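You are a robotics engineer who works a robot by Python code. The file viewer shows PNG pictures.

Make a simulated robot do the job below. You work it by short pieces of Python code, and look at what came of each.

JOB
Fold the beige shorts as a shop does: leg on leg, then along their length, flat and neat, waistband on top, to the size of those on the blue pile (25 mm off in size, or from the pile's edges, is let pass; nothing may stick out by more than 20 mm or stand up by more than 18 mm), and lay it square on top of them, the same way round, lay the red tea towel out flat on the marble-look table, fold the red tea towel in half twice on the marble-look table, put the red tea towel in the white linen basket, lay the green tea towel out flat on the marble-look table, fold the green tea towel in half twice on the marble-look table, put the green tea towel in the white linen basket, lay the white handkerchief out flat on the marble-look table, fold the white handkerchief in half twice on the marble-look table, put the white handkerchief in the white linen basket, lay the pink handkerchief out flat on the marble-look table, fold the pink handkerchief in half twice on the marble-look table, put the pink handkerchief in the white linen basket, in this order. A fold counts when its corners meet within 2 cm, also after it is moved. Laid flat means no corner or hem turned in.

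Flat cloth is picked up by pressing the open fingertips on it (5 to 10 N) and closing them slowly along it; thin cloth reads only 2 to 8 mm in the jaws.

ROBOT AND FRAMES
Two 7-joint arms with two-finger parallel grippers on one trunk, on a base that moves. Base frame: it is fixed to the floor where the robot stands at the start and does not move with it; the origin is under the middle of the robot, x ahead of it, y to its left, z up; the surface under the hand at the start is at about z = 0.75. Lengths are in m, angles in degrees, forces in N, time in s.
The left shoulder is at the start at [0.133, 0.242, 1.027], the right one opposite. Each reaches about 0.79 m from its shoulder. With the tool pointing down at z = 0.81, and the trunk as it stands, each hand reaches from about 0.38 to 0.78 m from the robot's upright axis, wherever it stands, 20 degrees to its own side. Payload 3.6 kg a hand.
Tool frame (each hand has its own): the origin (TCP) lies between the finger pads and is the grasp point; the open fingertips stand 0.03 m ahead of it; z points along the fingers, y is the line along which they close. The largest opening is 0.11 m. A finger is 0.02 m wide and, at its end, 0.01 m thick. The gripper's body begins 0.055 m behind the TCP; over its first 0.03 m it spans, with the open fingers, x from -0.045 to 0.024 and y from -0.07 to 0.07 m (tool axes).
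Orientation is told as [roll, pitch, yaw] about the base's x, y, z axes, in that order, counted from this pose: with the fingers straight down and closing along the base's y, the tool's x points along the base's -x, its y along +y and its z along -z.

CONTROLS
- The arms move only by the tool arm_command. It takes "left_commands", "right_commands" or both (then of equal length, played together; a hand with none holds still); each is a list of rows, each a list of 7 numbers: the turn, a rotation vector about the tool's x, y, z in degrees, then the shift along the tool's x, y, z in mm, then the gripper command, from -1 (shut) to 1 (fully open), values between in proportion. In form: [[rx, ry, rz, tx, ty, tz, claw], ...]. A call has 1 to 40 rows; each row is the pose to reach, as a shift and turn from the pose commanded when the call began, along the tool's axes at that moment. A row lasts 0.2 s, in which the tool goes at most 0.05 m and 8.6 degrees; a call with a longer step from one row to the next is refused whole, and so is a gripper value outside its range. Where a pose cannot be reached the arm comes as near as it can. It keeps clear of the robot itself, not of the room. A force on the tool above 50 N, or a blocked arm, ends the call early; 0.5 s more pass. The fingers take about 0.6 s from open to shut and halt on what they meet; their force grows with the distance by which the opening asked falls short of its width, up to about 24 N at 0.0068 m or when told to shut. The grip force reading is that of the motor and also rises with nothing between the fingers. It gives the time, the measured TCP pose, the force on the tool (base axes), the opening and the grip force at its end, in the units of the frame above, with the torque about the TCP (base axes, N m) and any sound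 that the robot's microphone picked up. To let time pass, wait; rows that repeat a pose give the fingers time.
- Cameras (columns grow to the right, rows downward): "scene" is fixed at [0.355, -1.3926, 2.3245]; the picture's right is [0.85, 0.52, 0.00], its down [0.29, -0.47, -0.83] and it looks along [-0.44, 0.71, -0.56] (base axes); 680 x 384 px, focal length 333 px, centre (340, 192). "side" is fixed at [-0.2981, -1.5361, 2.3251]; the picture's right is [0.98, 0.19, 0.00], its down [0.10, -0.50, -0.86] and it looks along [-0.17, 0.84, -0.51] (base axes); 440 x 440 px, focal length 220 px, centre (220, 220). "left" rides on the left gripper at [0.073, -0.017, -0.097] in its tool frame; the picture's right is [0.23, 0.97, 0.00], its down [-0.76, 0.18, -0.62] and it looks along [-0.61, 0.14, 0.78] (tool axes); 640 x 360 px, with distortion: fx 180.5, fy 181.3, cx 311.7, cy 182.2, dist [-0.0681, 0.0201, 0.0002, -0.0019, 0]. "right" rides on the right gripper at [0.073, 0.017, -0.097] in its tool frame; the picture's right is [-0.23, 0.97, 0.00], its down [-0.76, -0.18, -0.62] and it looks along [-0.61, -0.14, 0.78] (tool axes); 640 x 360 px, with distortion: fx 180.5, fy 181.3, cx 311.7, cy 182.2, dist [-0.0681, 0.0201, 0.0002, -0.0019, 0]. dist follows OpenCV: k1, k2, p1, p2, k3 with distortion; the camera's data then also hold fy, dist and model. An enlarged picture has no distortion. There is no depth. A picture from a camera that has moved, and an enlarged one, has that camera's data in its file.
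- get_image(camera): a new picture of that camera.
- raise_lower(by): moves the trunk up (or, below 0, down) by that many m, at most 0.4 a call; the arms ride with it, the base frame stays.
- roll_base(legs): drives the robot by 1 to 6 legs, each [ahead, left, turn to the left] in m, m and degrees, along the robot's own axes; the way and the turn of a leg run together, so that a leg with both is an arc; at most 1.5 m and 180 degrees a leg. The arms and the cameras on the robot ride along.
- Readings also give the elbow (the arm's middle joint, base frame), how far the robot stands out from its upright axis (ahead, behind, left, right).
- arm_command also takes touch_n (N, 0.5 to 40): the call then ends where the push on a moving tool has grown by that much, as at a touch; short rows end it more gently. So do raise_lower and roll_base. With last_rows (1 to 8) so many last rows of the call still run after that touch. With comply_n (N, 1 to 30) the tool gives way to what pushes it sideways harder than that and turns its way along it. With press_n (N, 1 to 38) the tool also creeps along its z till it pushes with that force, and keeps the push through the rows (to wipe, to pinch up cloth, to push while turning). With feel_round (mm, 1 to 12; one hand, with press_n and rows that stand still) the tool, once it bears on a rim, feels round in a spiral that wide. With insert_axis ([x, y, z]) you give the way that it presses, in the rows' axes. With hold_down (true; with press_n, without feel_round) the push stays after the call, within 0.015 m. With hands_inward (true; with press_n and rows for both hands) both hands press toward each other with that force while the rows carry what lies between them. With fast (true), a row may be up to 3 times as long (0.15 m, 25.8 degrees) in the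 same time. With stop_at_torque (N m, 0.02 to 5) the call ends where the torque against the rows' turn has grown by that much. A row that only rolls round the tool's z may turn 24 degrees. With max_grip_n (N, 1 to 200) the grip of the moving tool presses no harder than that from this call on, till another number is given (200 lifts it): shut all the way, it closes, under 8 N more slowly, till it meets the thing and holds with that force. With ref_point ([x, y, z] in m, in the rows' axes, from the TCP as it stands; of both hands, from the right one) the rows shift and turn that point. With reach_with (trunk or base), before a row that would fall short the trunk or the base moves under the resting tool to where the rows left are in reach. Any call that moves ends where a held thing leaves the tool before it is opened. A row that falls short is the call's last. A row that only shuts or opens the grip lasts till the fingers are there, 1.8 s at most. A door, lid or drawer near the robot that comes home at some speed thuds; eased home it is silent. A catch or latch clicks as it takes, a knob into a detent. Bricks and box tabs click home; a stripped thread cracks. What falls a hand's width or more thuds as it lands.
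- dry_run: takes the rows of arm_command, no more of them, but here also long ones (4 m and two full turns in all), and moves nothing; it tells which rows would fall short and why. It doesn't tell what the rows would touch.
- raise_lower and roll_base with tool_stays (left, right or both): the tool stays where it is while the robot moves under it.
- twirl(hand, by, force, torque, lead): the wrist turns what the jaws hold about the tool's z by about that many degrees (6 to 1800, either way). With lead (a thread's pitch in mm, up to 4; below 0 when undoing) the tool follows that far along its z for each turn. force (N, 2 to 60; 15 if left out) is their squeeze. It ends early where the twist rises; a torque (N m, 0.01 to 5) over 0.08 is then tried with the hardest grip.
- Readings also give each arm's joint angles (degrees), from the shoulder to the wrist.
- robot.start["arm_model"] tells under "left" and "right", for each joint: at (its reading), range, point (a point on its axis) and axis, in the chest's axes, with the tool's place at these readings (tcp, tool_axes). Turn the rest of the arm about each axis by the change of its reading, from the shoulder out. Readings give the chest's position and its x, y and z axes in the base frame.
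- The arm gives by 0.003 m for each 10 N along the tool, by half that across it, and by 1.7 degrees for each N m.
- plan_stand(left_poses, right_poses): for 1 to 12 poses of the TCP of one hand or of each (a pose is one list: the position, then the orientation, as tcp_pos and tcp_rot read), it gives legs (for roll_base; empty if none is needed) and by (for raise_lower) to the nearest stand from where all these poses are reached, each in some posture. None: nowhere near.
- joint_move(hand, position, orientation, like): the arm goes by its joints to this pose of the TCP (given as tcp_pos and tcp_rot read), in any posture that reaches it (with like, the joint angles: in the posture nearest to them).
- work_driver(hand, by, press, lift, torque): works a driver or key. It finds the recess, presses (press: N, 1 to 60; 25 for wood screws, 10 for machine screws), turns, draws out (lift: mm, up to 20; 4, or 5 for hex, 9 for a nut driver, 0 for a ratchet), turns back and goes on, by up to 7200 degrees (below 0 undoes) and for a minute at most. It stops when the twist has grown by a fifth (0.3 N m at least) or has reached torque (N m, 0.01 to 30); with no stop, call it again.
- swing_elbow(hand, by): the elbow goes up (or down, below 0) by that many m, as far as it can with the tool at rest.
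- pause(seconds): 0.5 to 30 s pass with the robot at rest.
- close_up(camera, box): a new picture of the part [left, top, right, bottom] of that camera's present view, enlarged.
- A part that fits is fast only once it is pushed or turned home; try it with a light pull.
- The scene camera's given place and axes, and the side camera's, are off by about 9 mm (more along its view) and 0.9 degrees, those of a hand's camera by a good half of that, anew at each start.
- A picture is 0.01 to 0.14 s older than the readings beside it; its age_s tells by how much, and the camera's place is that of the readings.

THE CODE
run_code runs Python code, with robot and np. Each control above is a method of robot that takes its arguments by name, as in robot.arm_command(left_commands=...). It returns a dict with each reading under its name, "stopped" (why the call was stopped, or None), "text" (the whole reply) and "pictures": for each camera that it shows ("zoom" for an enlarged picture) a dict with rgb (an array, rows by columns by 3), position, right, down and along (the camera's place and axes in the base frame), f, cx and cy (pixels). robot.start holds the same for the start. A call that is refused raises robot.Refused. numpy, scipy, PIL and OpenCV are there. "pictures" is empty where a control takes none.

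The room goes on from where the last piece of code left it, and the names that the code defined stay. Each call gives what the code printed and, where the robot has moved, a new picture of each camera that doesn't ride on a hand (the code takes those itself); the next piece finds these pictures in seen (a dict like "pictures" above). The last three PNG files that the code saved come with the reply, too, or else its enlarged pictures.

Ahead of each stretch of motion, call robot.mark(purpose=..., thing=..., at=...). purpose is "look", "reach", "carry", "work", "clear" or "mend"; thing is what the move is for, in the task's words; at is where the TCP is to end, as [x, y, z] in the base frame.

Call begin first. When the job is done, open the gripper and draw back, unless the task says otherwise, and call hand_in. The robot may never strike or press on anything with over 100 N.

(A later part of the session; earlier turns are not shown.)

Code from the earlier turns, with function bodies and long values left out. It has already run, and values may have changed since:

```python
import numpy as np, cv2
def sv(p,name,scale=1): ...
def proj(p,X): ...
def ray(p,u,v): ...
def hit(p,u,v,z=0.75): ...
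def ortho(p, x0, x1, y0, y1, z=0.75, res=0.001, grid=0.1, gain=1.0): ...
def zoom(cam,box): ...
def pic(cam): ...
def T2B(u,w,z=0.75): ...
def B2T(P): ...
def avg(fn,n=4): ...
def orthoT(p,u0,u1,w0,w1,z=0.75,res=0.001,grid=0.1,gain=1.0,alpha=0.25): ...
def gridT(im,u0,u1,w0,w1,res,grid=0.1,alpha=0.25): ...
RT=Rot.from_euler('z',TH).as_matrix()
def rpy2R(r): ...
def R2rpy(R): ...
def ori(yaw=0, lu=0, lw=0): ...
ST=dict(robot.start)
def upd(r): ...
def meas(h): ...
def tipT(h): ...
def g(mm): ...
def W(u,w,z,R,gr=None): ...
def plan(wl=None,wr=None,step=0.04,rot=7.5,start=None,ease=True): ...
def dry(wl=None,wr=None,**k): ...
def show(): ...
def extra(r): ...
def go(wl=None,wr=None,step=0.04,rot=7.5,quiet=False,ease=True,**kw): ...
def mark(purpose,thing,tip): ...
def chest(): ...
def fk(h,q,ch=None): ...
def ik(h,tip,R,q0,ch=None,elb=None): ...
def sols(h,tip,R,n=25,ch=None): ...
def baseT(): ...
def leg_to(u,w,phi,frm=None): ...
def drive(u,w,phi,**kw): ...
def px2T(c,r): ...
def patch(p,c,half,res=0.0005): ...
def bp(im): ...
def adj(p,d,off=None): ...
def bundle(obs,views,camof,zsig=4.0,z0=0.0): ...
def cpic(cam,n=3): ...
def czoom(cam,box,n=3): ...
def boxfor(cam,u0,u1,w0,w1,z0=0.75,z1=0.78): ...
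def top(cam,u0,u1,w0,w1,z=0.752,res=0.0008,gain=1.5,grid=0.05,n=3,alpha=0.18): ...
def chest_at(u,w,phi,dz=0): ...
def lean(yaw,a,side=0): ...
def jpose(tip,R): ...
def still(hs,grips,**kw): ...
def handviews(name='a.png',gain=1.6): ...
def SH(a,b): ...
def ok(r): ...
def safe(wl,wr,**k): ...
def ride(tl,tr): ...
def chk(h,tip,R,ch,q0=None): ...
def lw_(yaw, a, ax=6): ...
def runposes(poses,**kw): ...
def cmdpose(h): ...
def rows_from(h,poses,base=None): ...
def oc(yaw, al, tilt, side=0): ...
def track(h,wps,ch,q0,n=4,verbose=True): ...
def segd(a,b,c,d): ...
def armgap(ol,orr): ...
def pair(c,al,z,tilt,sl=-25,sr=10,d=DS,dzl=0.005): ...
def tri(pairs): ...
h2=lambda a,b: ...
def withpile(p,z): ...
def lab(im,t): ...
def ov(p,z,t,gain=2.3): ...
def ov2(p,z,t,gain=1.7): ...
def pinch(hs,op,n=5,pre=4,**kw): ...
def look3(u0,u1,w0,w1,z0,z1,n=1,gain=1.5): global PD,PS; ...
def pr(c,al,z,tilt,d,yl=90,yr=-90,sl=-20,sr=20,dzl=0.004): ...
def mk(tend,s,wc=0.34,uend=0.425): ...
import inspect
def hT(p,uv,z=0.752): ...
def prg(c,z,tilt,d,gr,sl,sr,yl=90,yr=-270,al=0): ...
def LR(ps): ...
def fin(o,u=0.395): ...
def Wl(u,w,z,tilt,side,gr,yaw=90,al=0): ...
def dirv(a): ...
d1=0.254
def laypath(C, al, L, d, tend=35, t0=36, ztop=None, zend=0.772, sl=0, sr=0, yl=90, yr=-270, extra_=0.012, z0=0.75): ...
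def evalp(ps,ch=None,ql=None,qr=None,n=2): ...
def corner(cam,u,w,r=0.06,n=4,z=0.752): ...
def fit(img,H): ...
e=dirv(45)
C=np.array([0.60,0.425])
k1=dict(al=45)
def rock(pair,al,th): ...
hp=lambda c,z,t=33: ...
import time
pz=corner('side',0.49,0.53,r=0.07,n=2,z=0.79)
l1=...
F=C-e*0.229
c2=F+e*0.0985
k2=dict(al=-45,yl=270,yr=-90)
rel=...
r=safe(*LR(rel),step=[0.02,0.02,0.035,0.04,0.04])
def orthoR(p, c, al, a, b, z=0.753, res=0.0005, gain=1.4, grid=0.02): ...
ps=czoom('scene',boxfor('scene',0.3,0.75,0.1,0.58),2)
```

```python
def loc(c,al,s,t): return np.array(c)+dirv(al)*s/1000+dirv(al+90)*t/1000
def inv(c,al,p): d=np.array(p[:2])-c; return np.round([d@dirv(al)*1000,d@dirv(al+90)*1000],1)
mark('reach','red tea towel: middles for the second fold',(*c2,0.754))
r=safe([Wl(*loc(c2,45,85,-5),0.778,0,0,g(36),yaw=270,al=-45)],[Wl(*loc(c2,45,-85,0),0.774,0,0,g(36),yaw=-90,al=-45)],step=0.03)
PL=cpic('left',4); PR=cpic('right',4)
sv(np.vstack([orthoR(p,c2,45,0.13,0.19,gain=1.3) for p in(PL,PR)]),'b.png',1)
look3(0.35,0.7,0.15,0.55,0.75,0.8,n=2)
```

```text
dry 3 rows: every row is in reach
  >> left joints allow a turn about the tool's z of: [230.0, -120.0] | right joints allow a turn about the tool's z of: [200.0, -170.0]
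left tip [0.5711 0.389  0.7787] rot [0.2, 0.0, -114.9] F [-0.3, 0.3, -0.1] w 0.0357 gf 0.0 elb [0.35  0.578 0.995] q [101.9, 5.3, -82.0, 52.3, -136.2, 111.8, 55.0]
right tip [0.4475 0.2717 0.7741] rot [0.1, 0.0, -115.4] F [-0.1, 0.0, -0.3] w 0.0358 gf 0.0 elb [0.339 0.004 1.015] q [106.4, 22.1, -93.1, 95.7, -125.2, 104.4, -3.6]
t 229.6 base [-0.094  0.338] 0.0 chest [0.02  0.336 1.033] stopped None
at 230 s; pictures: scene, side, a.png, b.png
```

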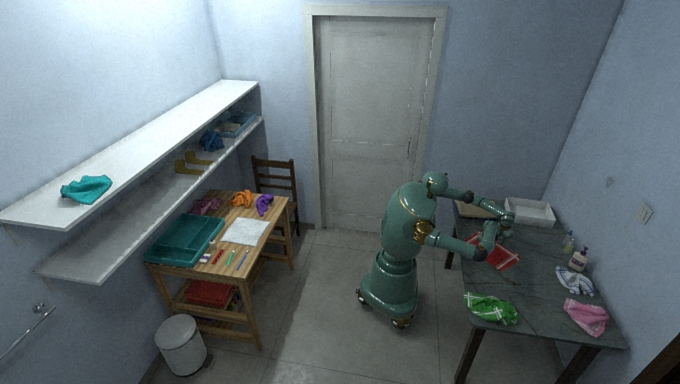

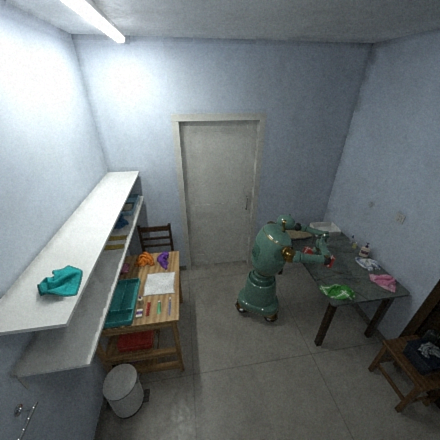

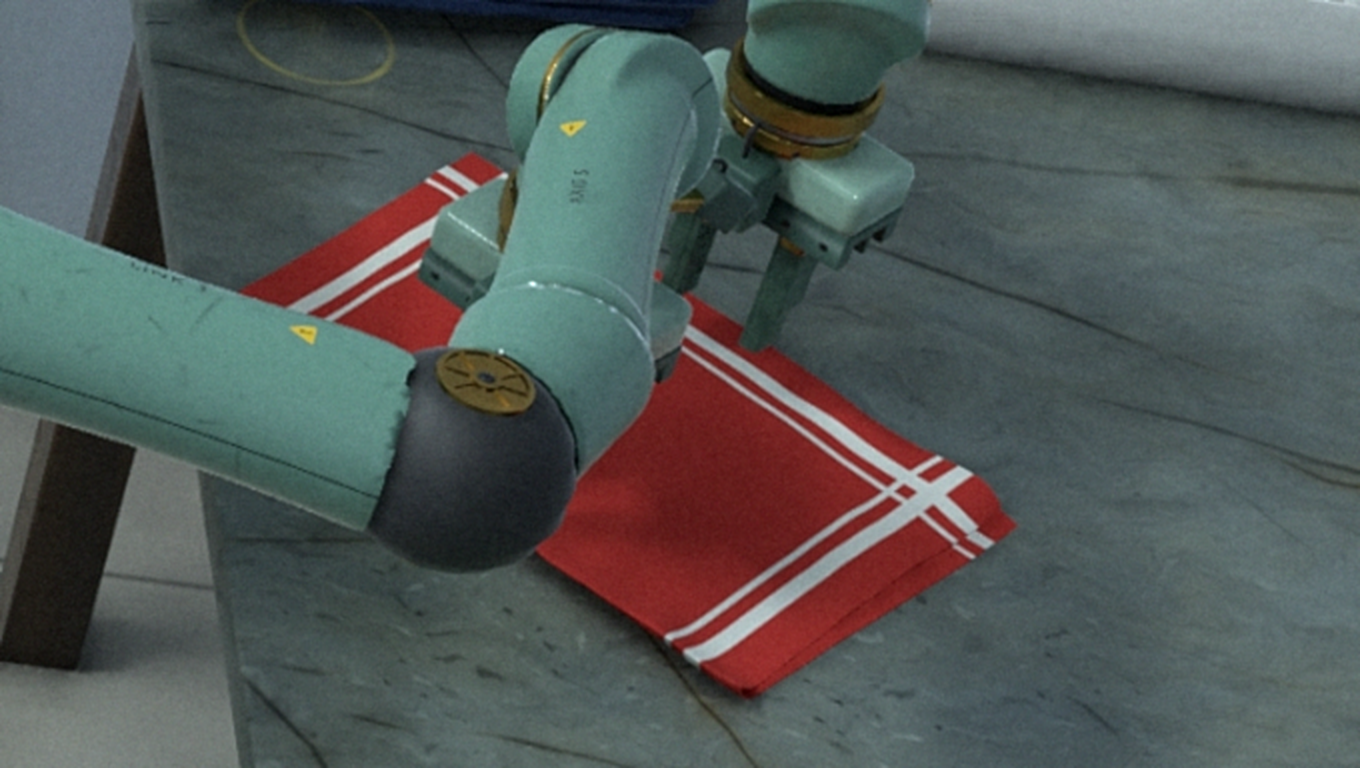

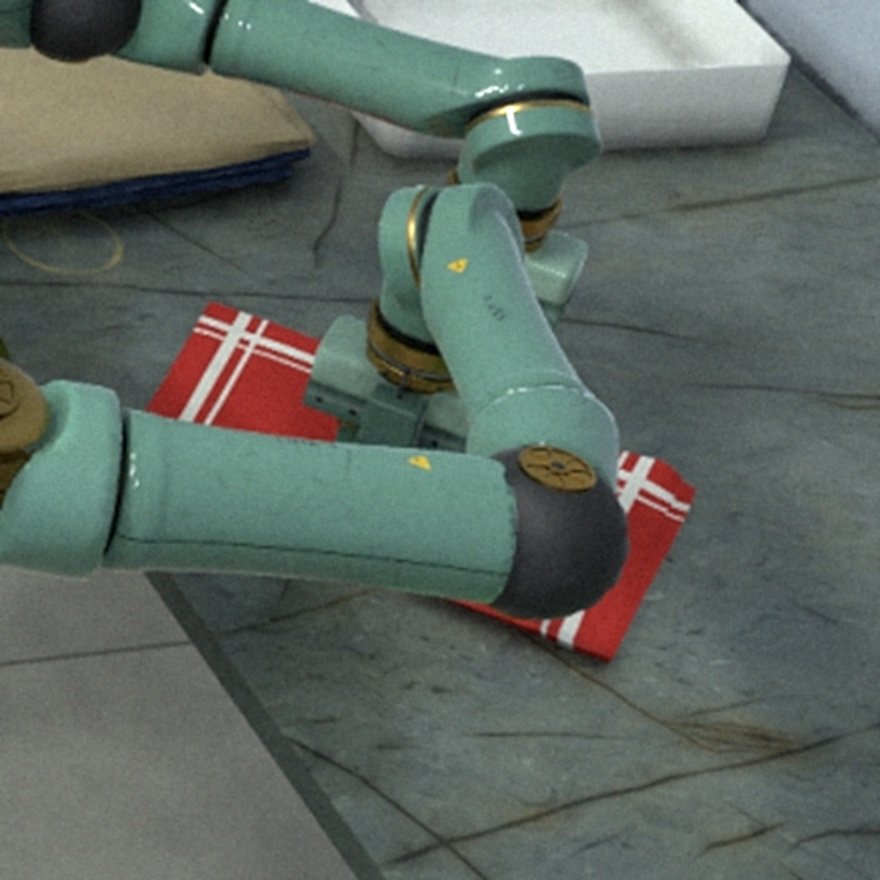

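```python
sv(np.vstack([orthoR(p,c2,45,0.13,0.19,gain=1.3) for p in(PL,PR)]),'a.png',1.3)
def enh(p,c,al,a,b):
    import cv2
    im=orthoR(p,c,al,a,b,gain=1.0,grid=1.0)[...,0].astype(np.float32)
    hp_=cv2.GaussianBlur(im,(0,0),2)-cv2.GaussianBlur(im,(0,0),20)
    return np.repeat(np.clip(128+hp_*18,0,255)[...,None],3,-1)
sv(np.vstack([enh(p,c2,45,0.13,0.19) for p in(PL,PR)]),'b.png',1)
```

```text
at 230 s; pictures: a.png, b.png
```

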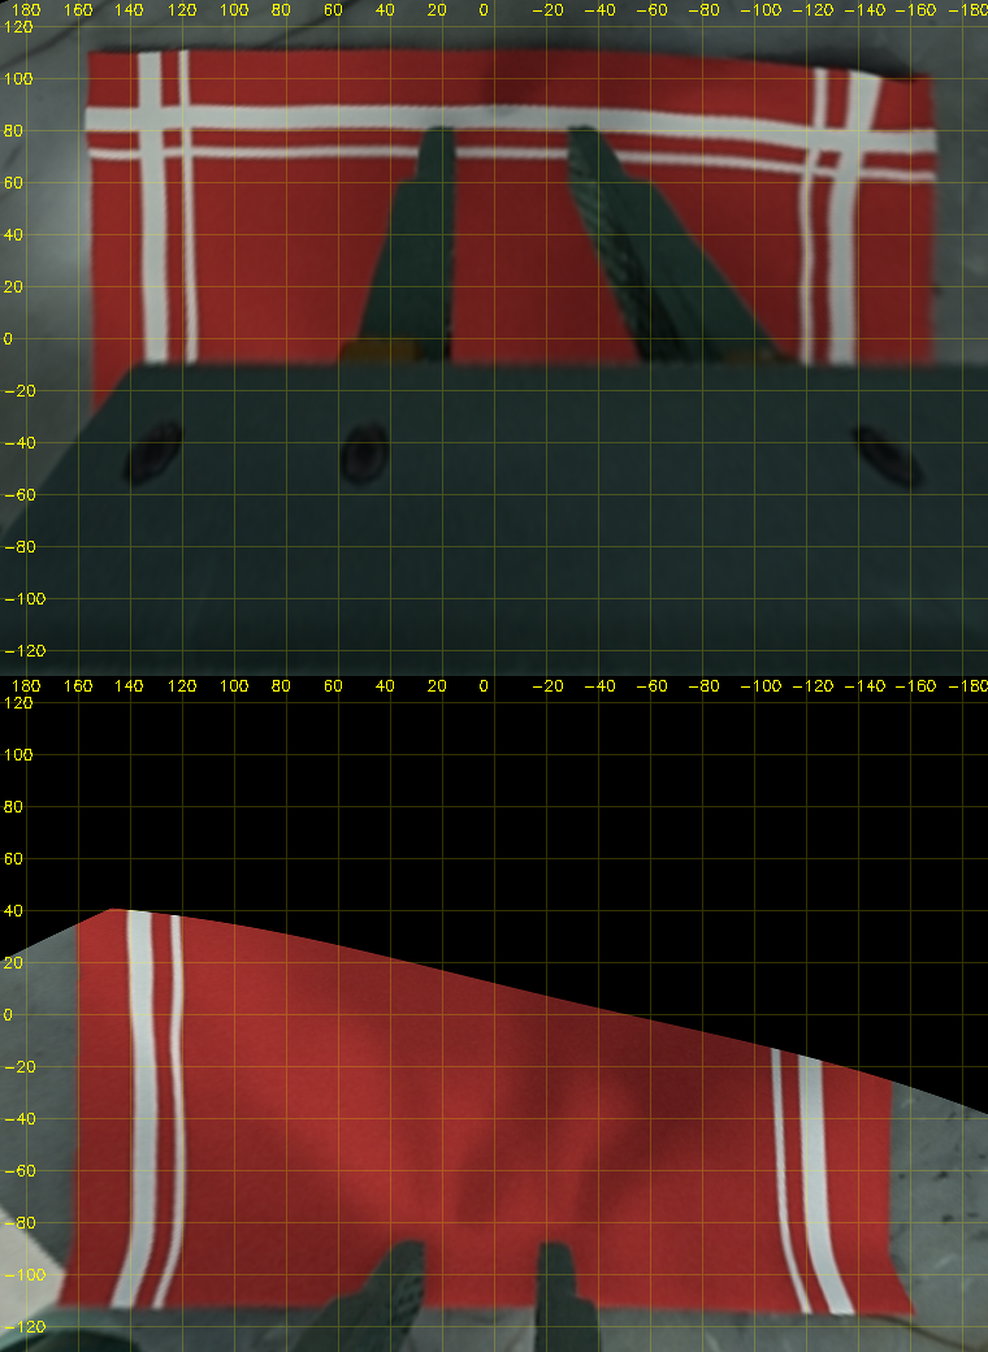

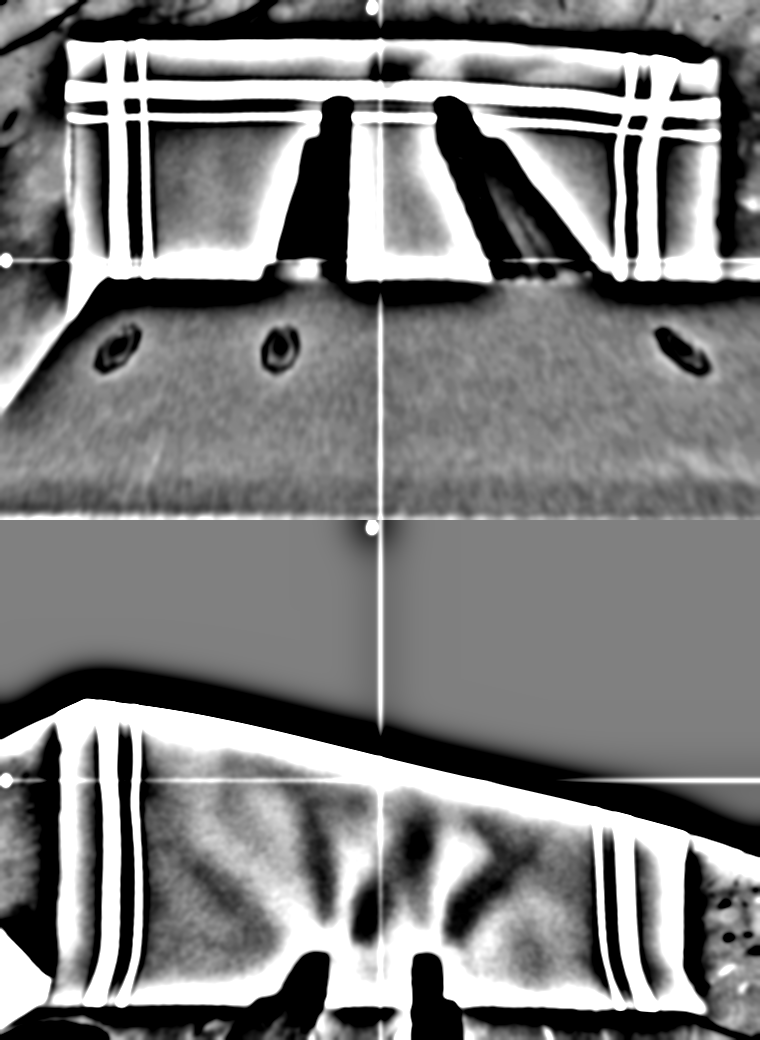

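```python
r=go([Wl(*loc(c2,45,85,-6),0.759,0,0,g(36),yaw=270,al=-45)],[Wl(*loc(c2,45,-85,1),0.755,0,0,g(36),yaw=-90,al=-45)],step=0.02,quiet=True)
r=pinch(['left','right'],36,6,pre=3); show()
PL=cpic('left',2); PR=cpic('right',2)
sv(np.vstack([orthoR(p,c2,45,0.13,0.19,gain=1.3) for p in(PL,PR)]),'a.png',1.3)
handviews('b.png')
ps=czoom('scene',boxfor('scene',0.3,0.75,0.1,0.58),2); sv(orthoR(ps,c2,45,0.15,0.19),'c.png',1.3)
```

```text
>> left joints allow a turn about the tool's z of: [230.0, -120.0] | right joints allow a turn about the tool's z of: [200.0, -170.0]
  >> left_mean force: [-1.16, 0.87, 5.91] | right_mean force: [-0.07, -0.48, 5.43] | left joints allow a turn about the tool's z of: [230.0, -120.0] | right joints allow a turn about the tool's z of: [190.0, -170.0]
left tip [0.5717 0.3886 0.757 ] rot [0.0, -0.2, -114.9] F [-1.8, 1.2, 6.7] w 0.0042 gf 3.0 elb [0.349 0.573 0.984] q [99.7, 4.4, -82.2, 50.0, -136.2, 109.2, 55.0]
right tip [0.4467 0.2744 0.7499] rot [-0.1, 0.2, -114.9] F [0.0, -1.0, 5.6] w 0.0022 gf 23.9 elb [0.339 0.007 1.   ] q [103.6, 21.6, -94.1, 94.8, -126.5, 101.6, -3.0]
t 237.3 base [-0.094  0.338] 0.0 chest [0.019 0.336 1.034] stopped None
at 237 s; pictures: scene, side, a.png, b.png, c.png
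```

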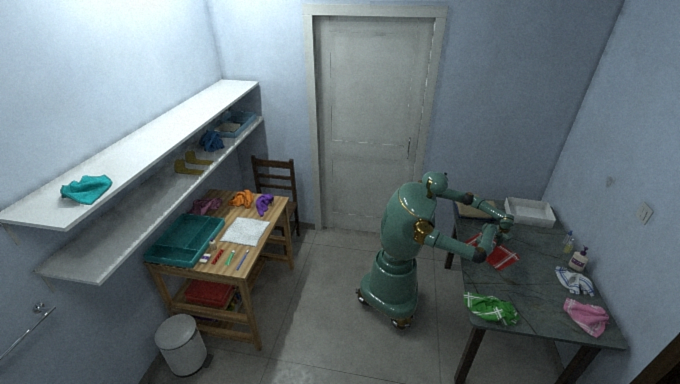

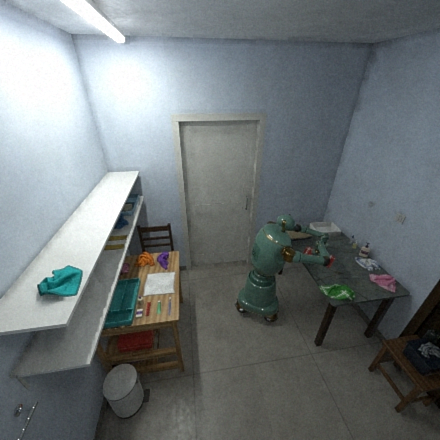

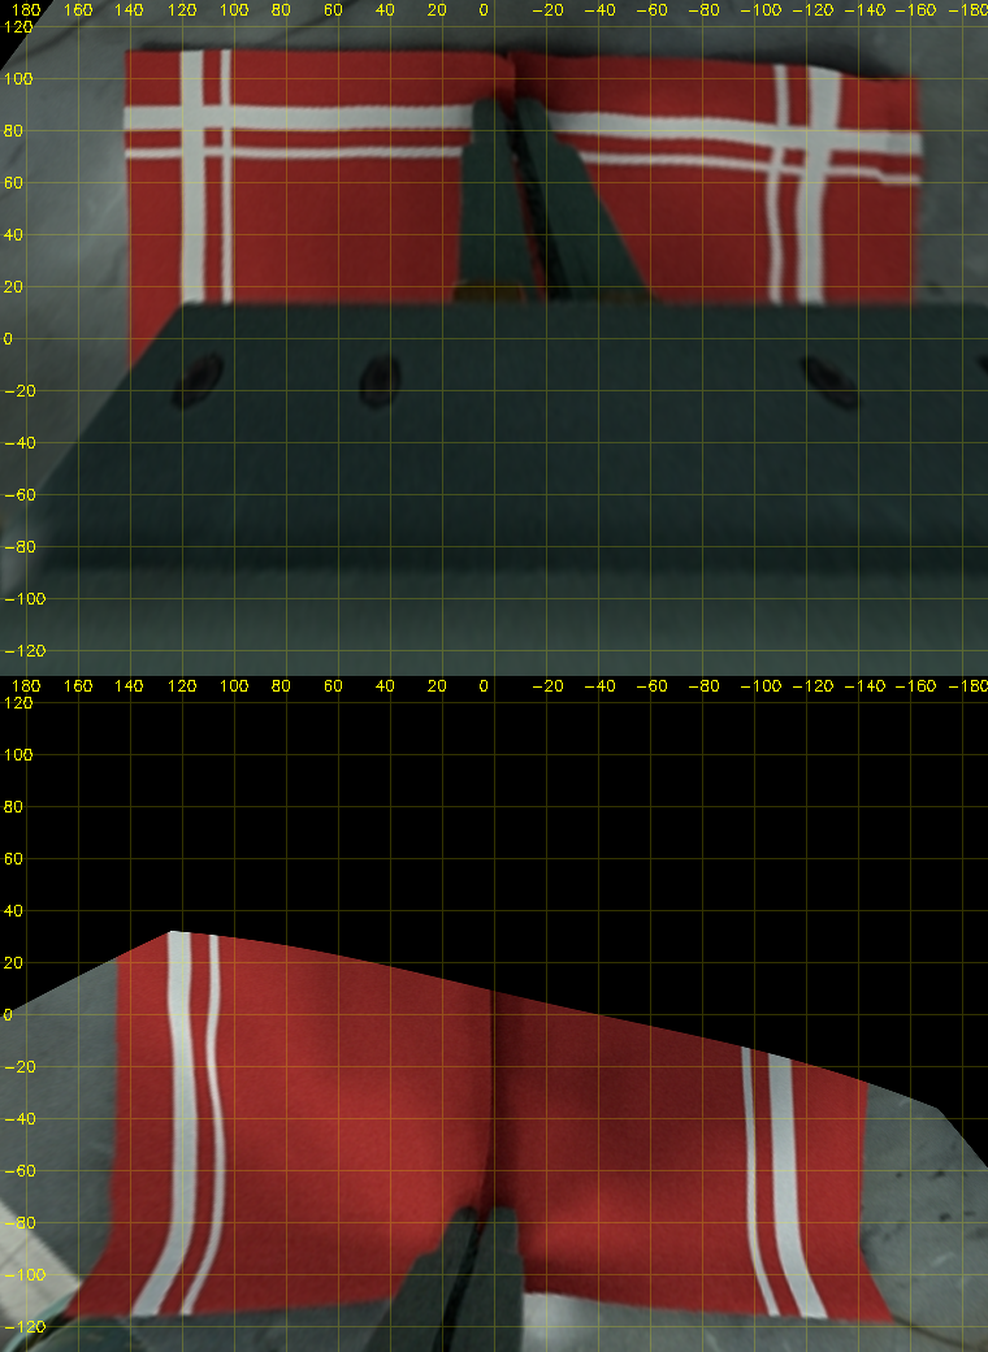

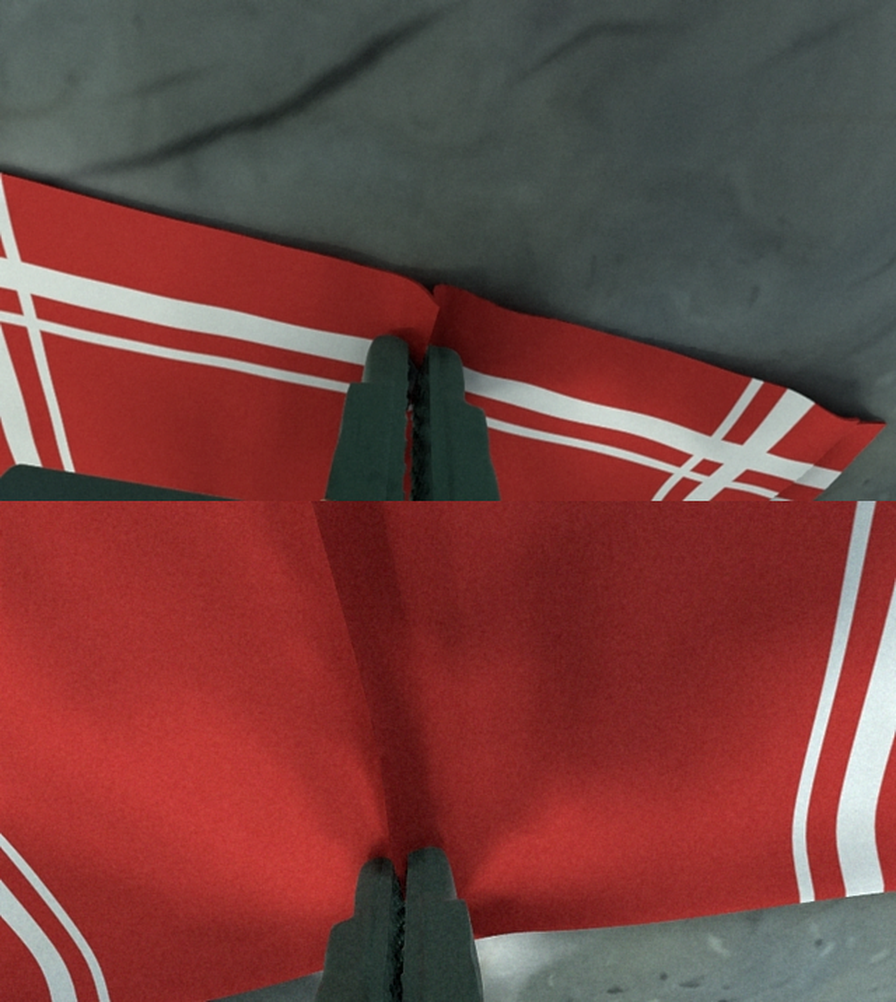

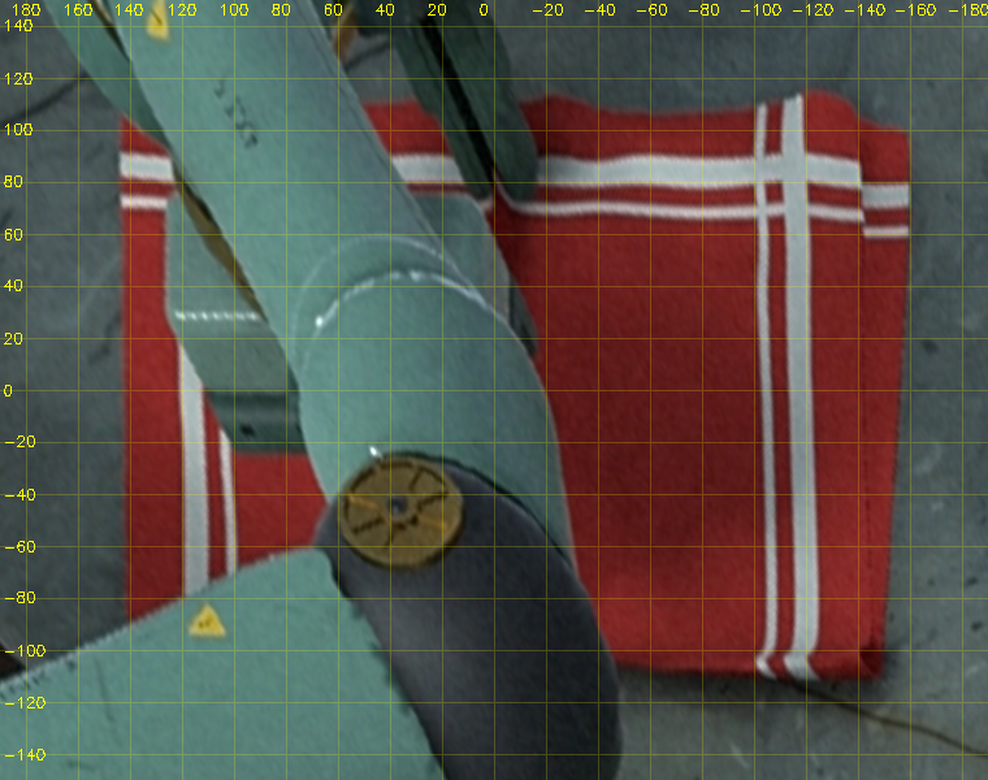

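```python
def shifted(h,seq,d):
    p,R=meas(h); tip=p+0.03*R[:,2]; v=RT@np.r_[d,0]
    return [(tip+v*s/1000,R,g(op)) for s,op in seq]
seq=[(0,14),(0,14),(5,21),(10,28),(16,36),(16,36)]
mark('mend','red tea towel: square the upper layer',(*loc(c2,45,0,-18),0.754))
r=runposes({h:shifted(h,seq,dirv(-45)) for h in('left','right')},press_n=5); show()
PL=cpic('left',2); PR=cpic('right',2)
sv(np.vstack([orthoR(p,c2,45,0.13,0.20,gain=1.3) for p in(PL,PR)]),'a.png',1.3)
handviews('b.png')
ps=czoom('scene',boxfor('scene',0.3,0.75,0.1,0.58),2); sv(orthoR(ps,c2,45,0.15,0.20),'c.png',1.3)
```

```text
>> left joints allow a turn about the tool's z of: [230.0, -130.0] | right joints allow a turn about the tool's z of: [200.0, -170.0]
left tip [0.5819 0.3777 0.7568] rot [0.2, -0.1, -114.9] F [-2.0, 0.1, 5.7] w 0.0356 gf 0.0 elb [0.348 0.548 0.987] q [100.3, -0.2, -82.2, 42.0, -135.6, 108.0, 52.2]
right tip [0.4581 0.2625 0.75  ] rot [-0.1, 0.3, -114.7] F [-1.2, 0.6, 4.9] w 0.0351 gf 0.0 elb [ 0.336 -0.     1.001] q [103.9, 22.8, -94.3, 93.3, -125.9, 101.1, -5.7]
t 238.8 base [-0.094  0.338] 0.0 chest [0.019 0.336 1.034] stopped None
at 239 s; pictures: scene, side, a.png, b.png, c.png
```

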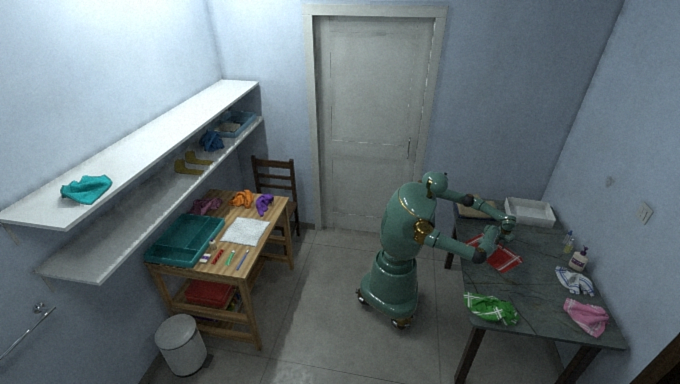

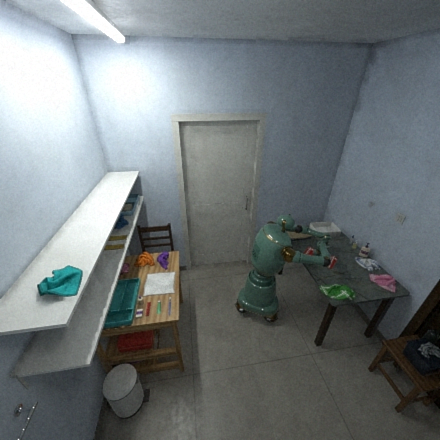

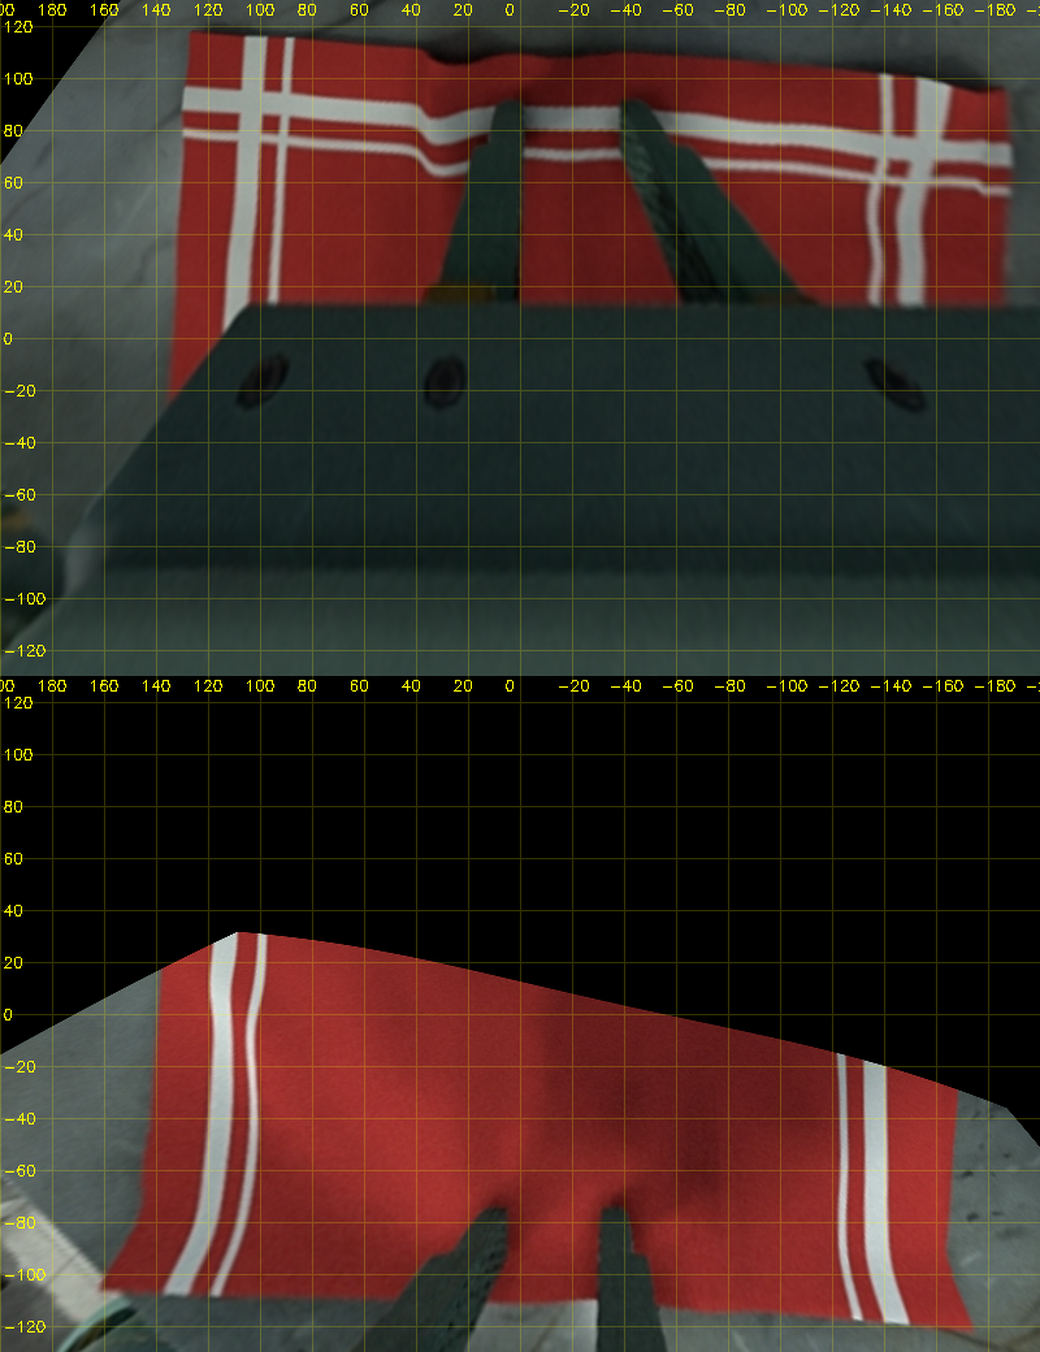

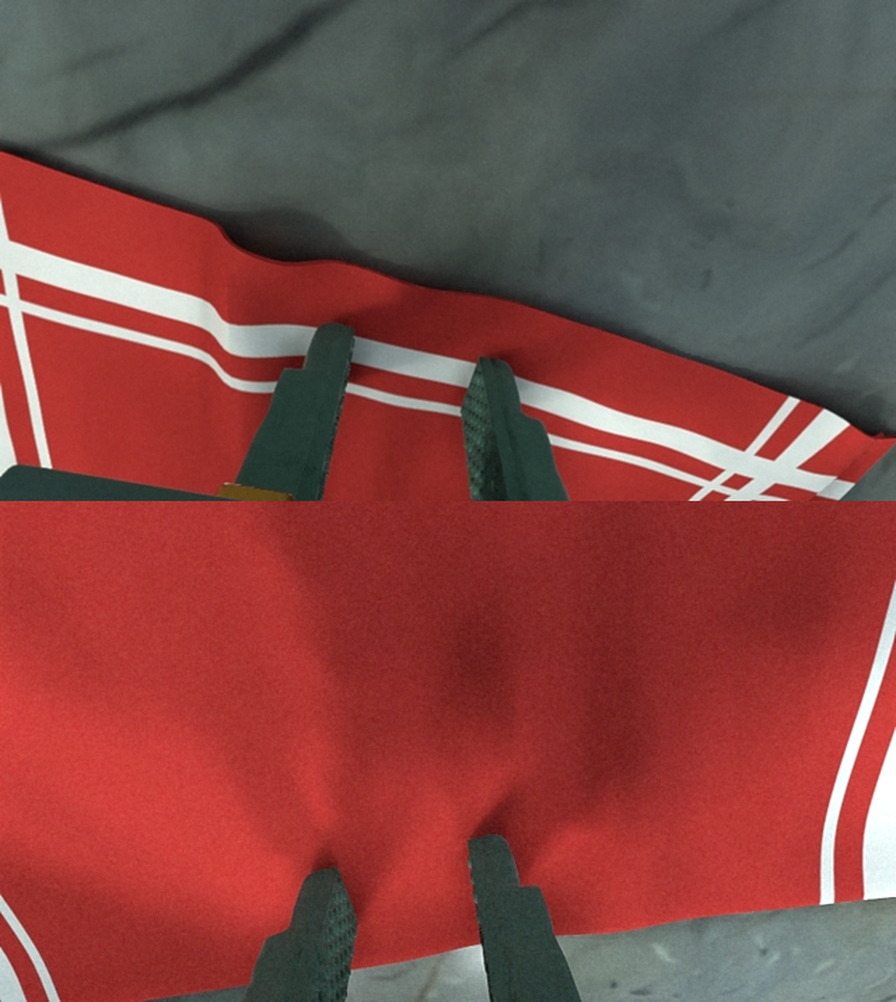

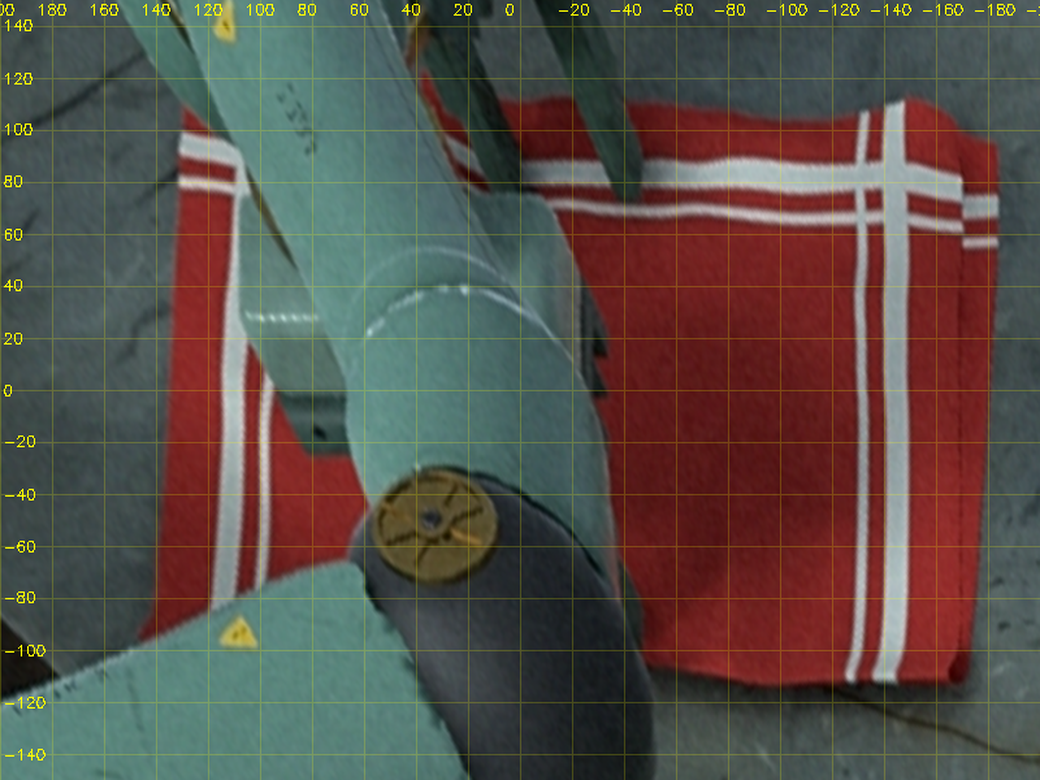

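```python
print({k:v for k,v in ST.items() if 'torque' in k or 'force' in k})
def hz(h,u,w,z,r=45,n=3):
    p=cpic(h,1); x,y=proj(p,T2B(u,w,z)); box=[int(max(0,x-r*16/9)),int(max(0,y-r)),int(min(640,x+r*16/9)),int(min(360,y+r))]
    return czoom(h,box,n)
a=hz('left',*loc(c2,45,108,25),0.757,r=30); b=hz('left',*loc(c2,45,95,125),0.754,r=45); c=hz('left',*loc(c2,45,85,-165),0.754,r=35)
sv(np.clip(np.vstack([fit(x['rgb'],360)[:,:640] if fit(x['rgb'],360).shape[1]>=640 else np.pad(fit(x['rgb'],360),((0,0),(0,640-fit(x['rgb'],360).shape[1]),(0,0))) for x in(a,b,c)])*2.0,0,255),'a.png',1.3)
sv(np.clip(np.hstack([fit(corner(cam,*loc(c2,45,90,110))['rgb'],450) for cam in('scene','side')])*1.6,0,255),'b.png',1)
```

```text
{'left_force': [-2.0, 0.1, 5.7], 'left_ft_torque': [-0.06, -0.13, 0.0], 'left_gripper_force': 0.0, 'right_force': [-1.2, 0.6, 4.9], 'right_ft_torque': [-0.05, -0.03, -0.01], 'right_gripper_force': 0.0, 'left_mean force': [-1.16, 0.87, 5.91], 'right_mean force': [-0.07, -0.48, 5.43]}
at 239 s; pictures: a.png, b.png
```

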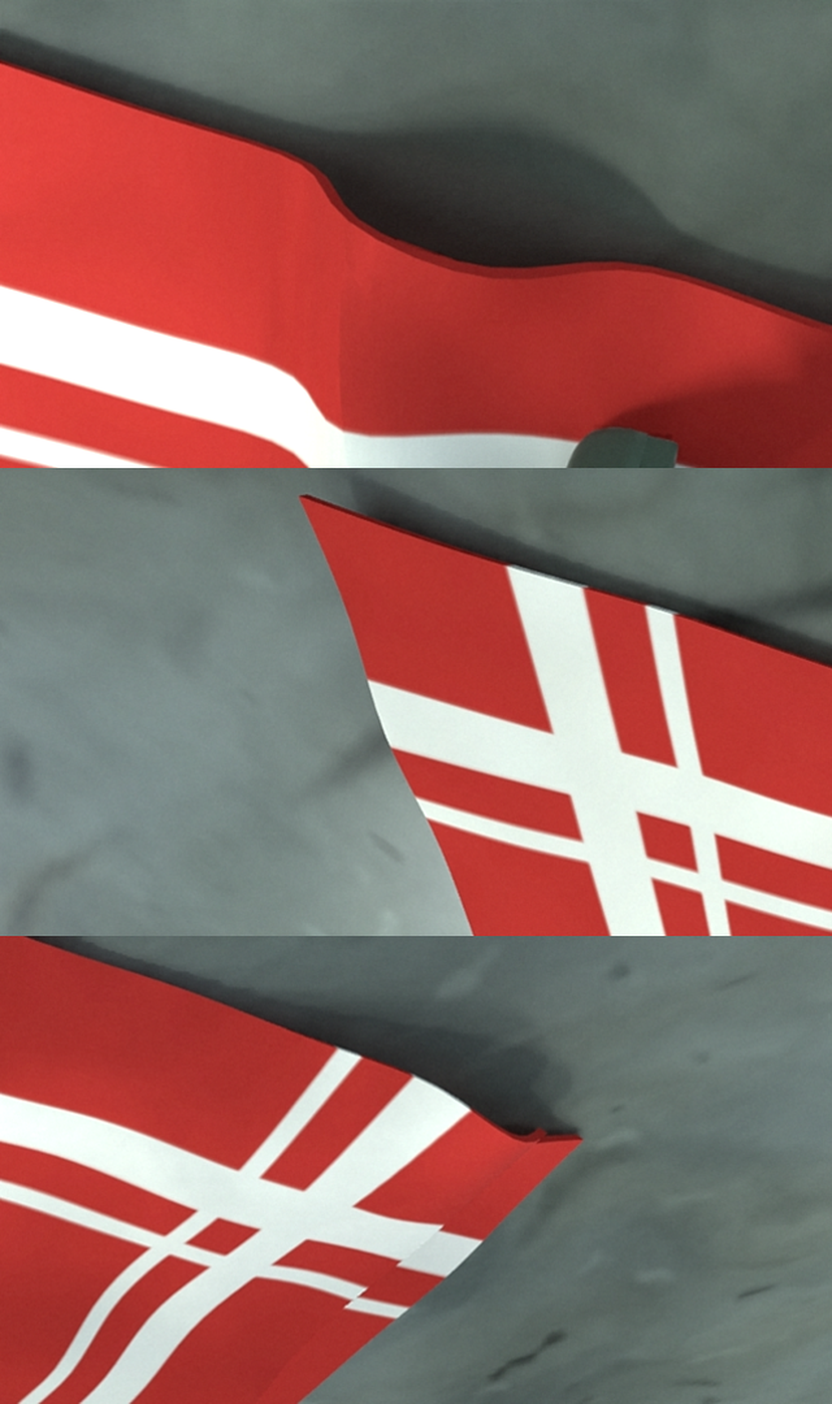

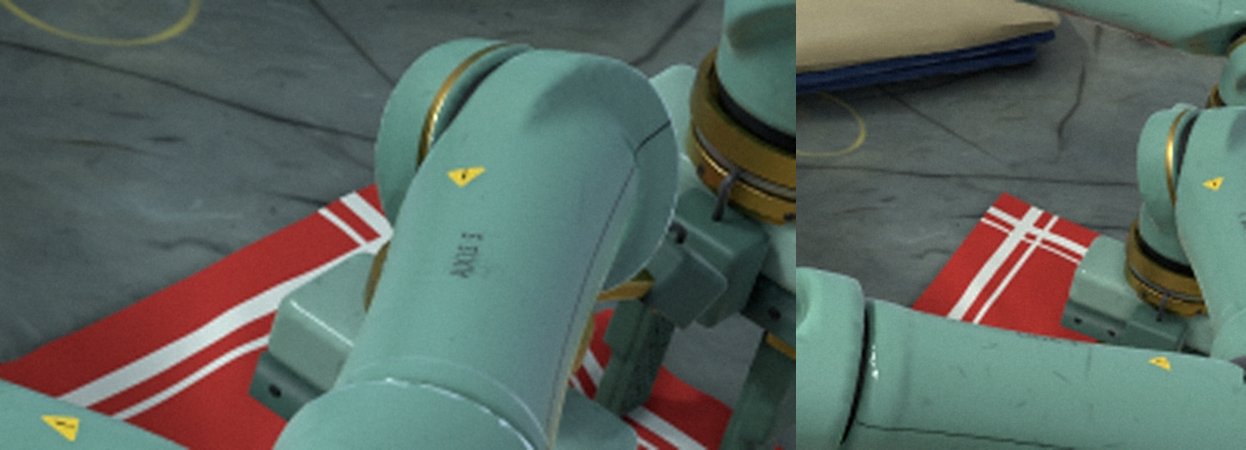

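```python
seq=[(4,36),(8,36),(12,36),(16,36),(16,36)]
mark('mend','red tea towel: square the upper layer',(*loc(c2,45,0,-34),0.754))
r=runposes({h:shifted(h,seq,dirv(-45)) for h in('left','right')},press_n=5); show()
print(ST['left_ft_torque'],ST['right_ft_torque'])
def views2(c,al,a=0.13,b=0.20):
    global PL,PR
    PL=cpic('left',2); PR=cpic('right',2)
    sv(np.vstack([orthoR(p,c,al,a,b,gain=1.3) for p in(PL,PR)]),'a.png',1.3)
    ps=czoom('scene',boxfor('scene',c[0]-0.23,c[0]+0.23,c[1]-0.24,c[1]+0.24),2); sv(orthoR(ps,c,al,a+0.02,b),'c.png',1.3)
views2(c2,45,b=0.22)
```

```text
>> left joints allow a turn about the tool's z of: [220.0, -130.0] | right joints allow a turn about the tool's z of: [200.0, -170.0]
left tip [0.5938 0.3661 0.7566] rot [0.1, -0.1, -114.9] F [-1.6, 0.9, 4.7] w 0.0357 gf 0.1 elb [0.342 0.51  0.993] q [101.3, -7.4, -82.2, 28.2, -134.7, 106.3, 46.6]
right tip [0.4689 0.2518 0.75  ] rot [-0.1, 0.3, -114.7] F [-1.0, 0.8, 5.0] w 0.0356 gf 0.0 elb [ 0.335 -0.004  1.003] q [104.1, 23.7, -94.5, 91.5, -125.2, 100.6, -8.1]
t 240.0 base [-0.094  0.338] 0.0 chest [0.019 0.336 1.034] stopped None
[-0.03, -0.09, 0.01] [-0.04, 0.01, -0.01]
at 240 s; pictures: scene, side, a.png, c.png
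```

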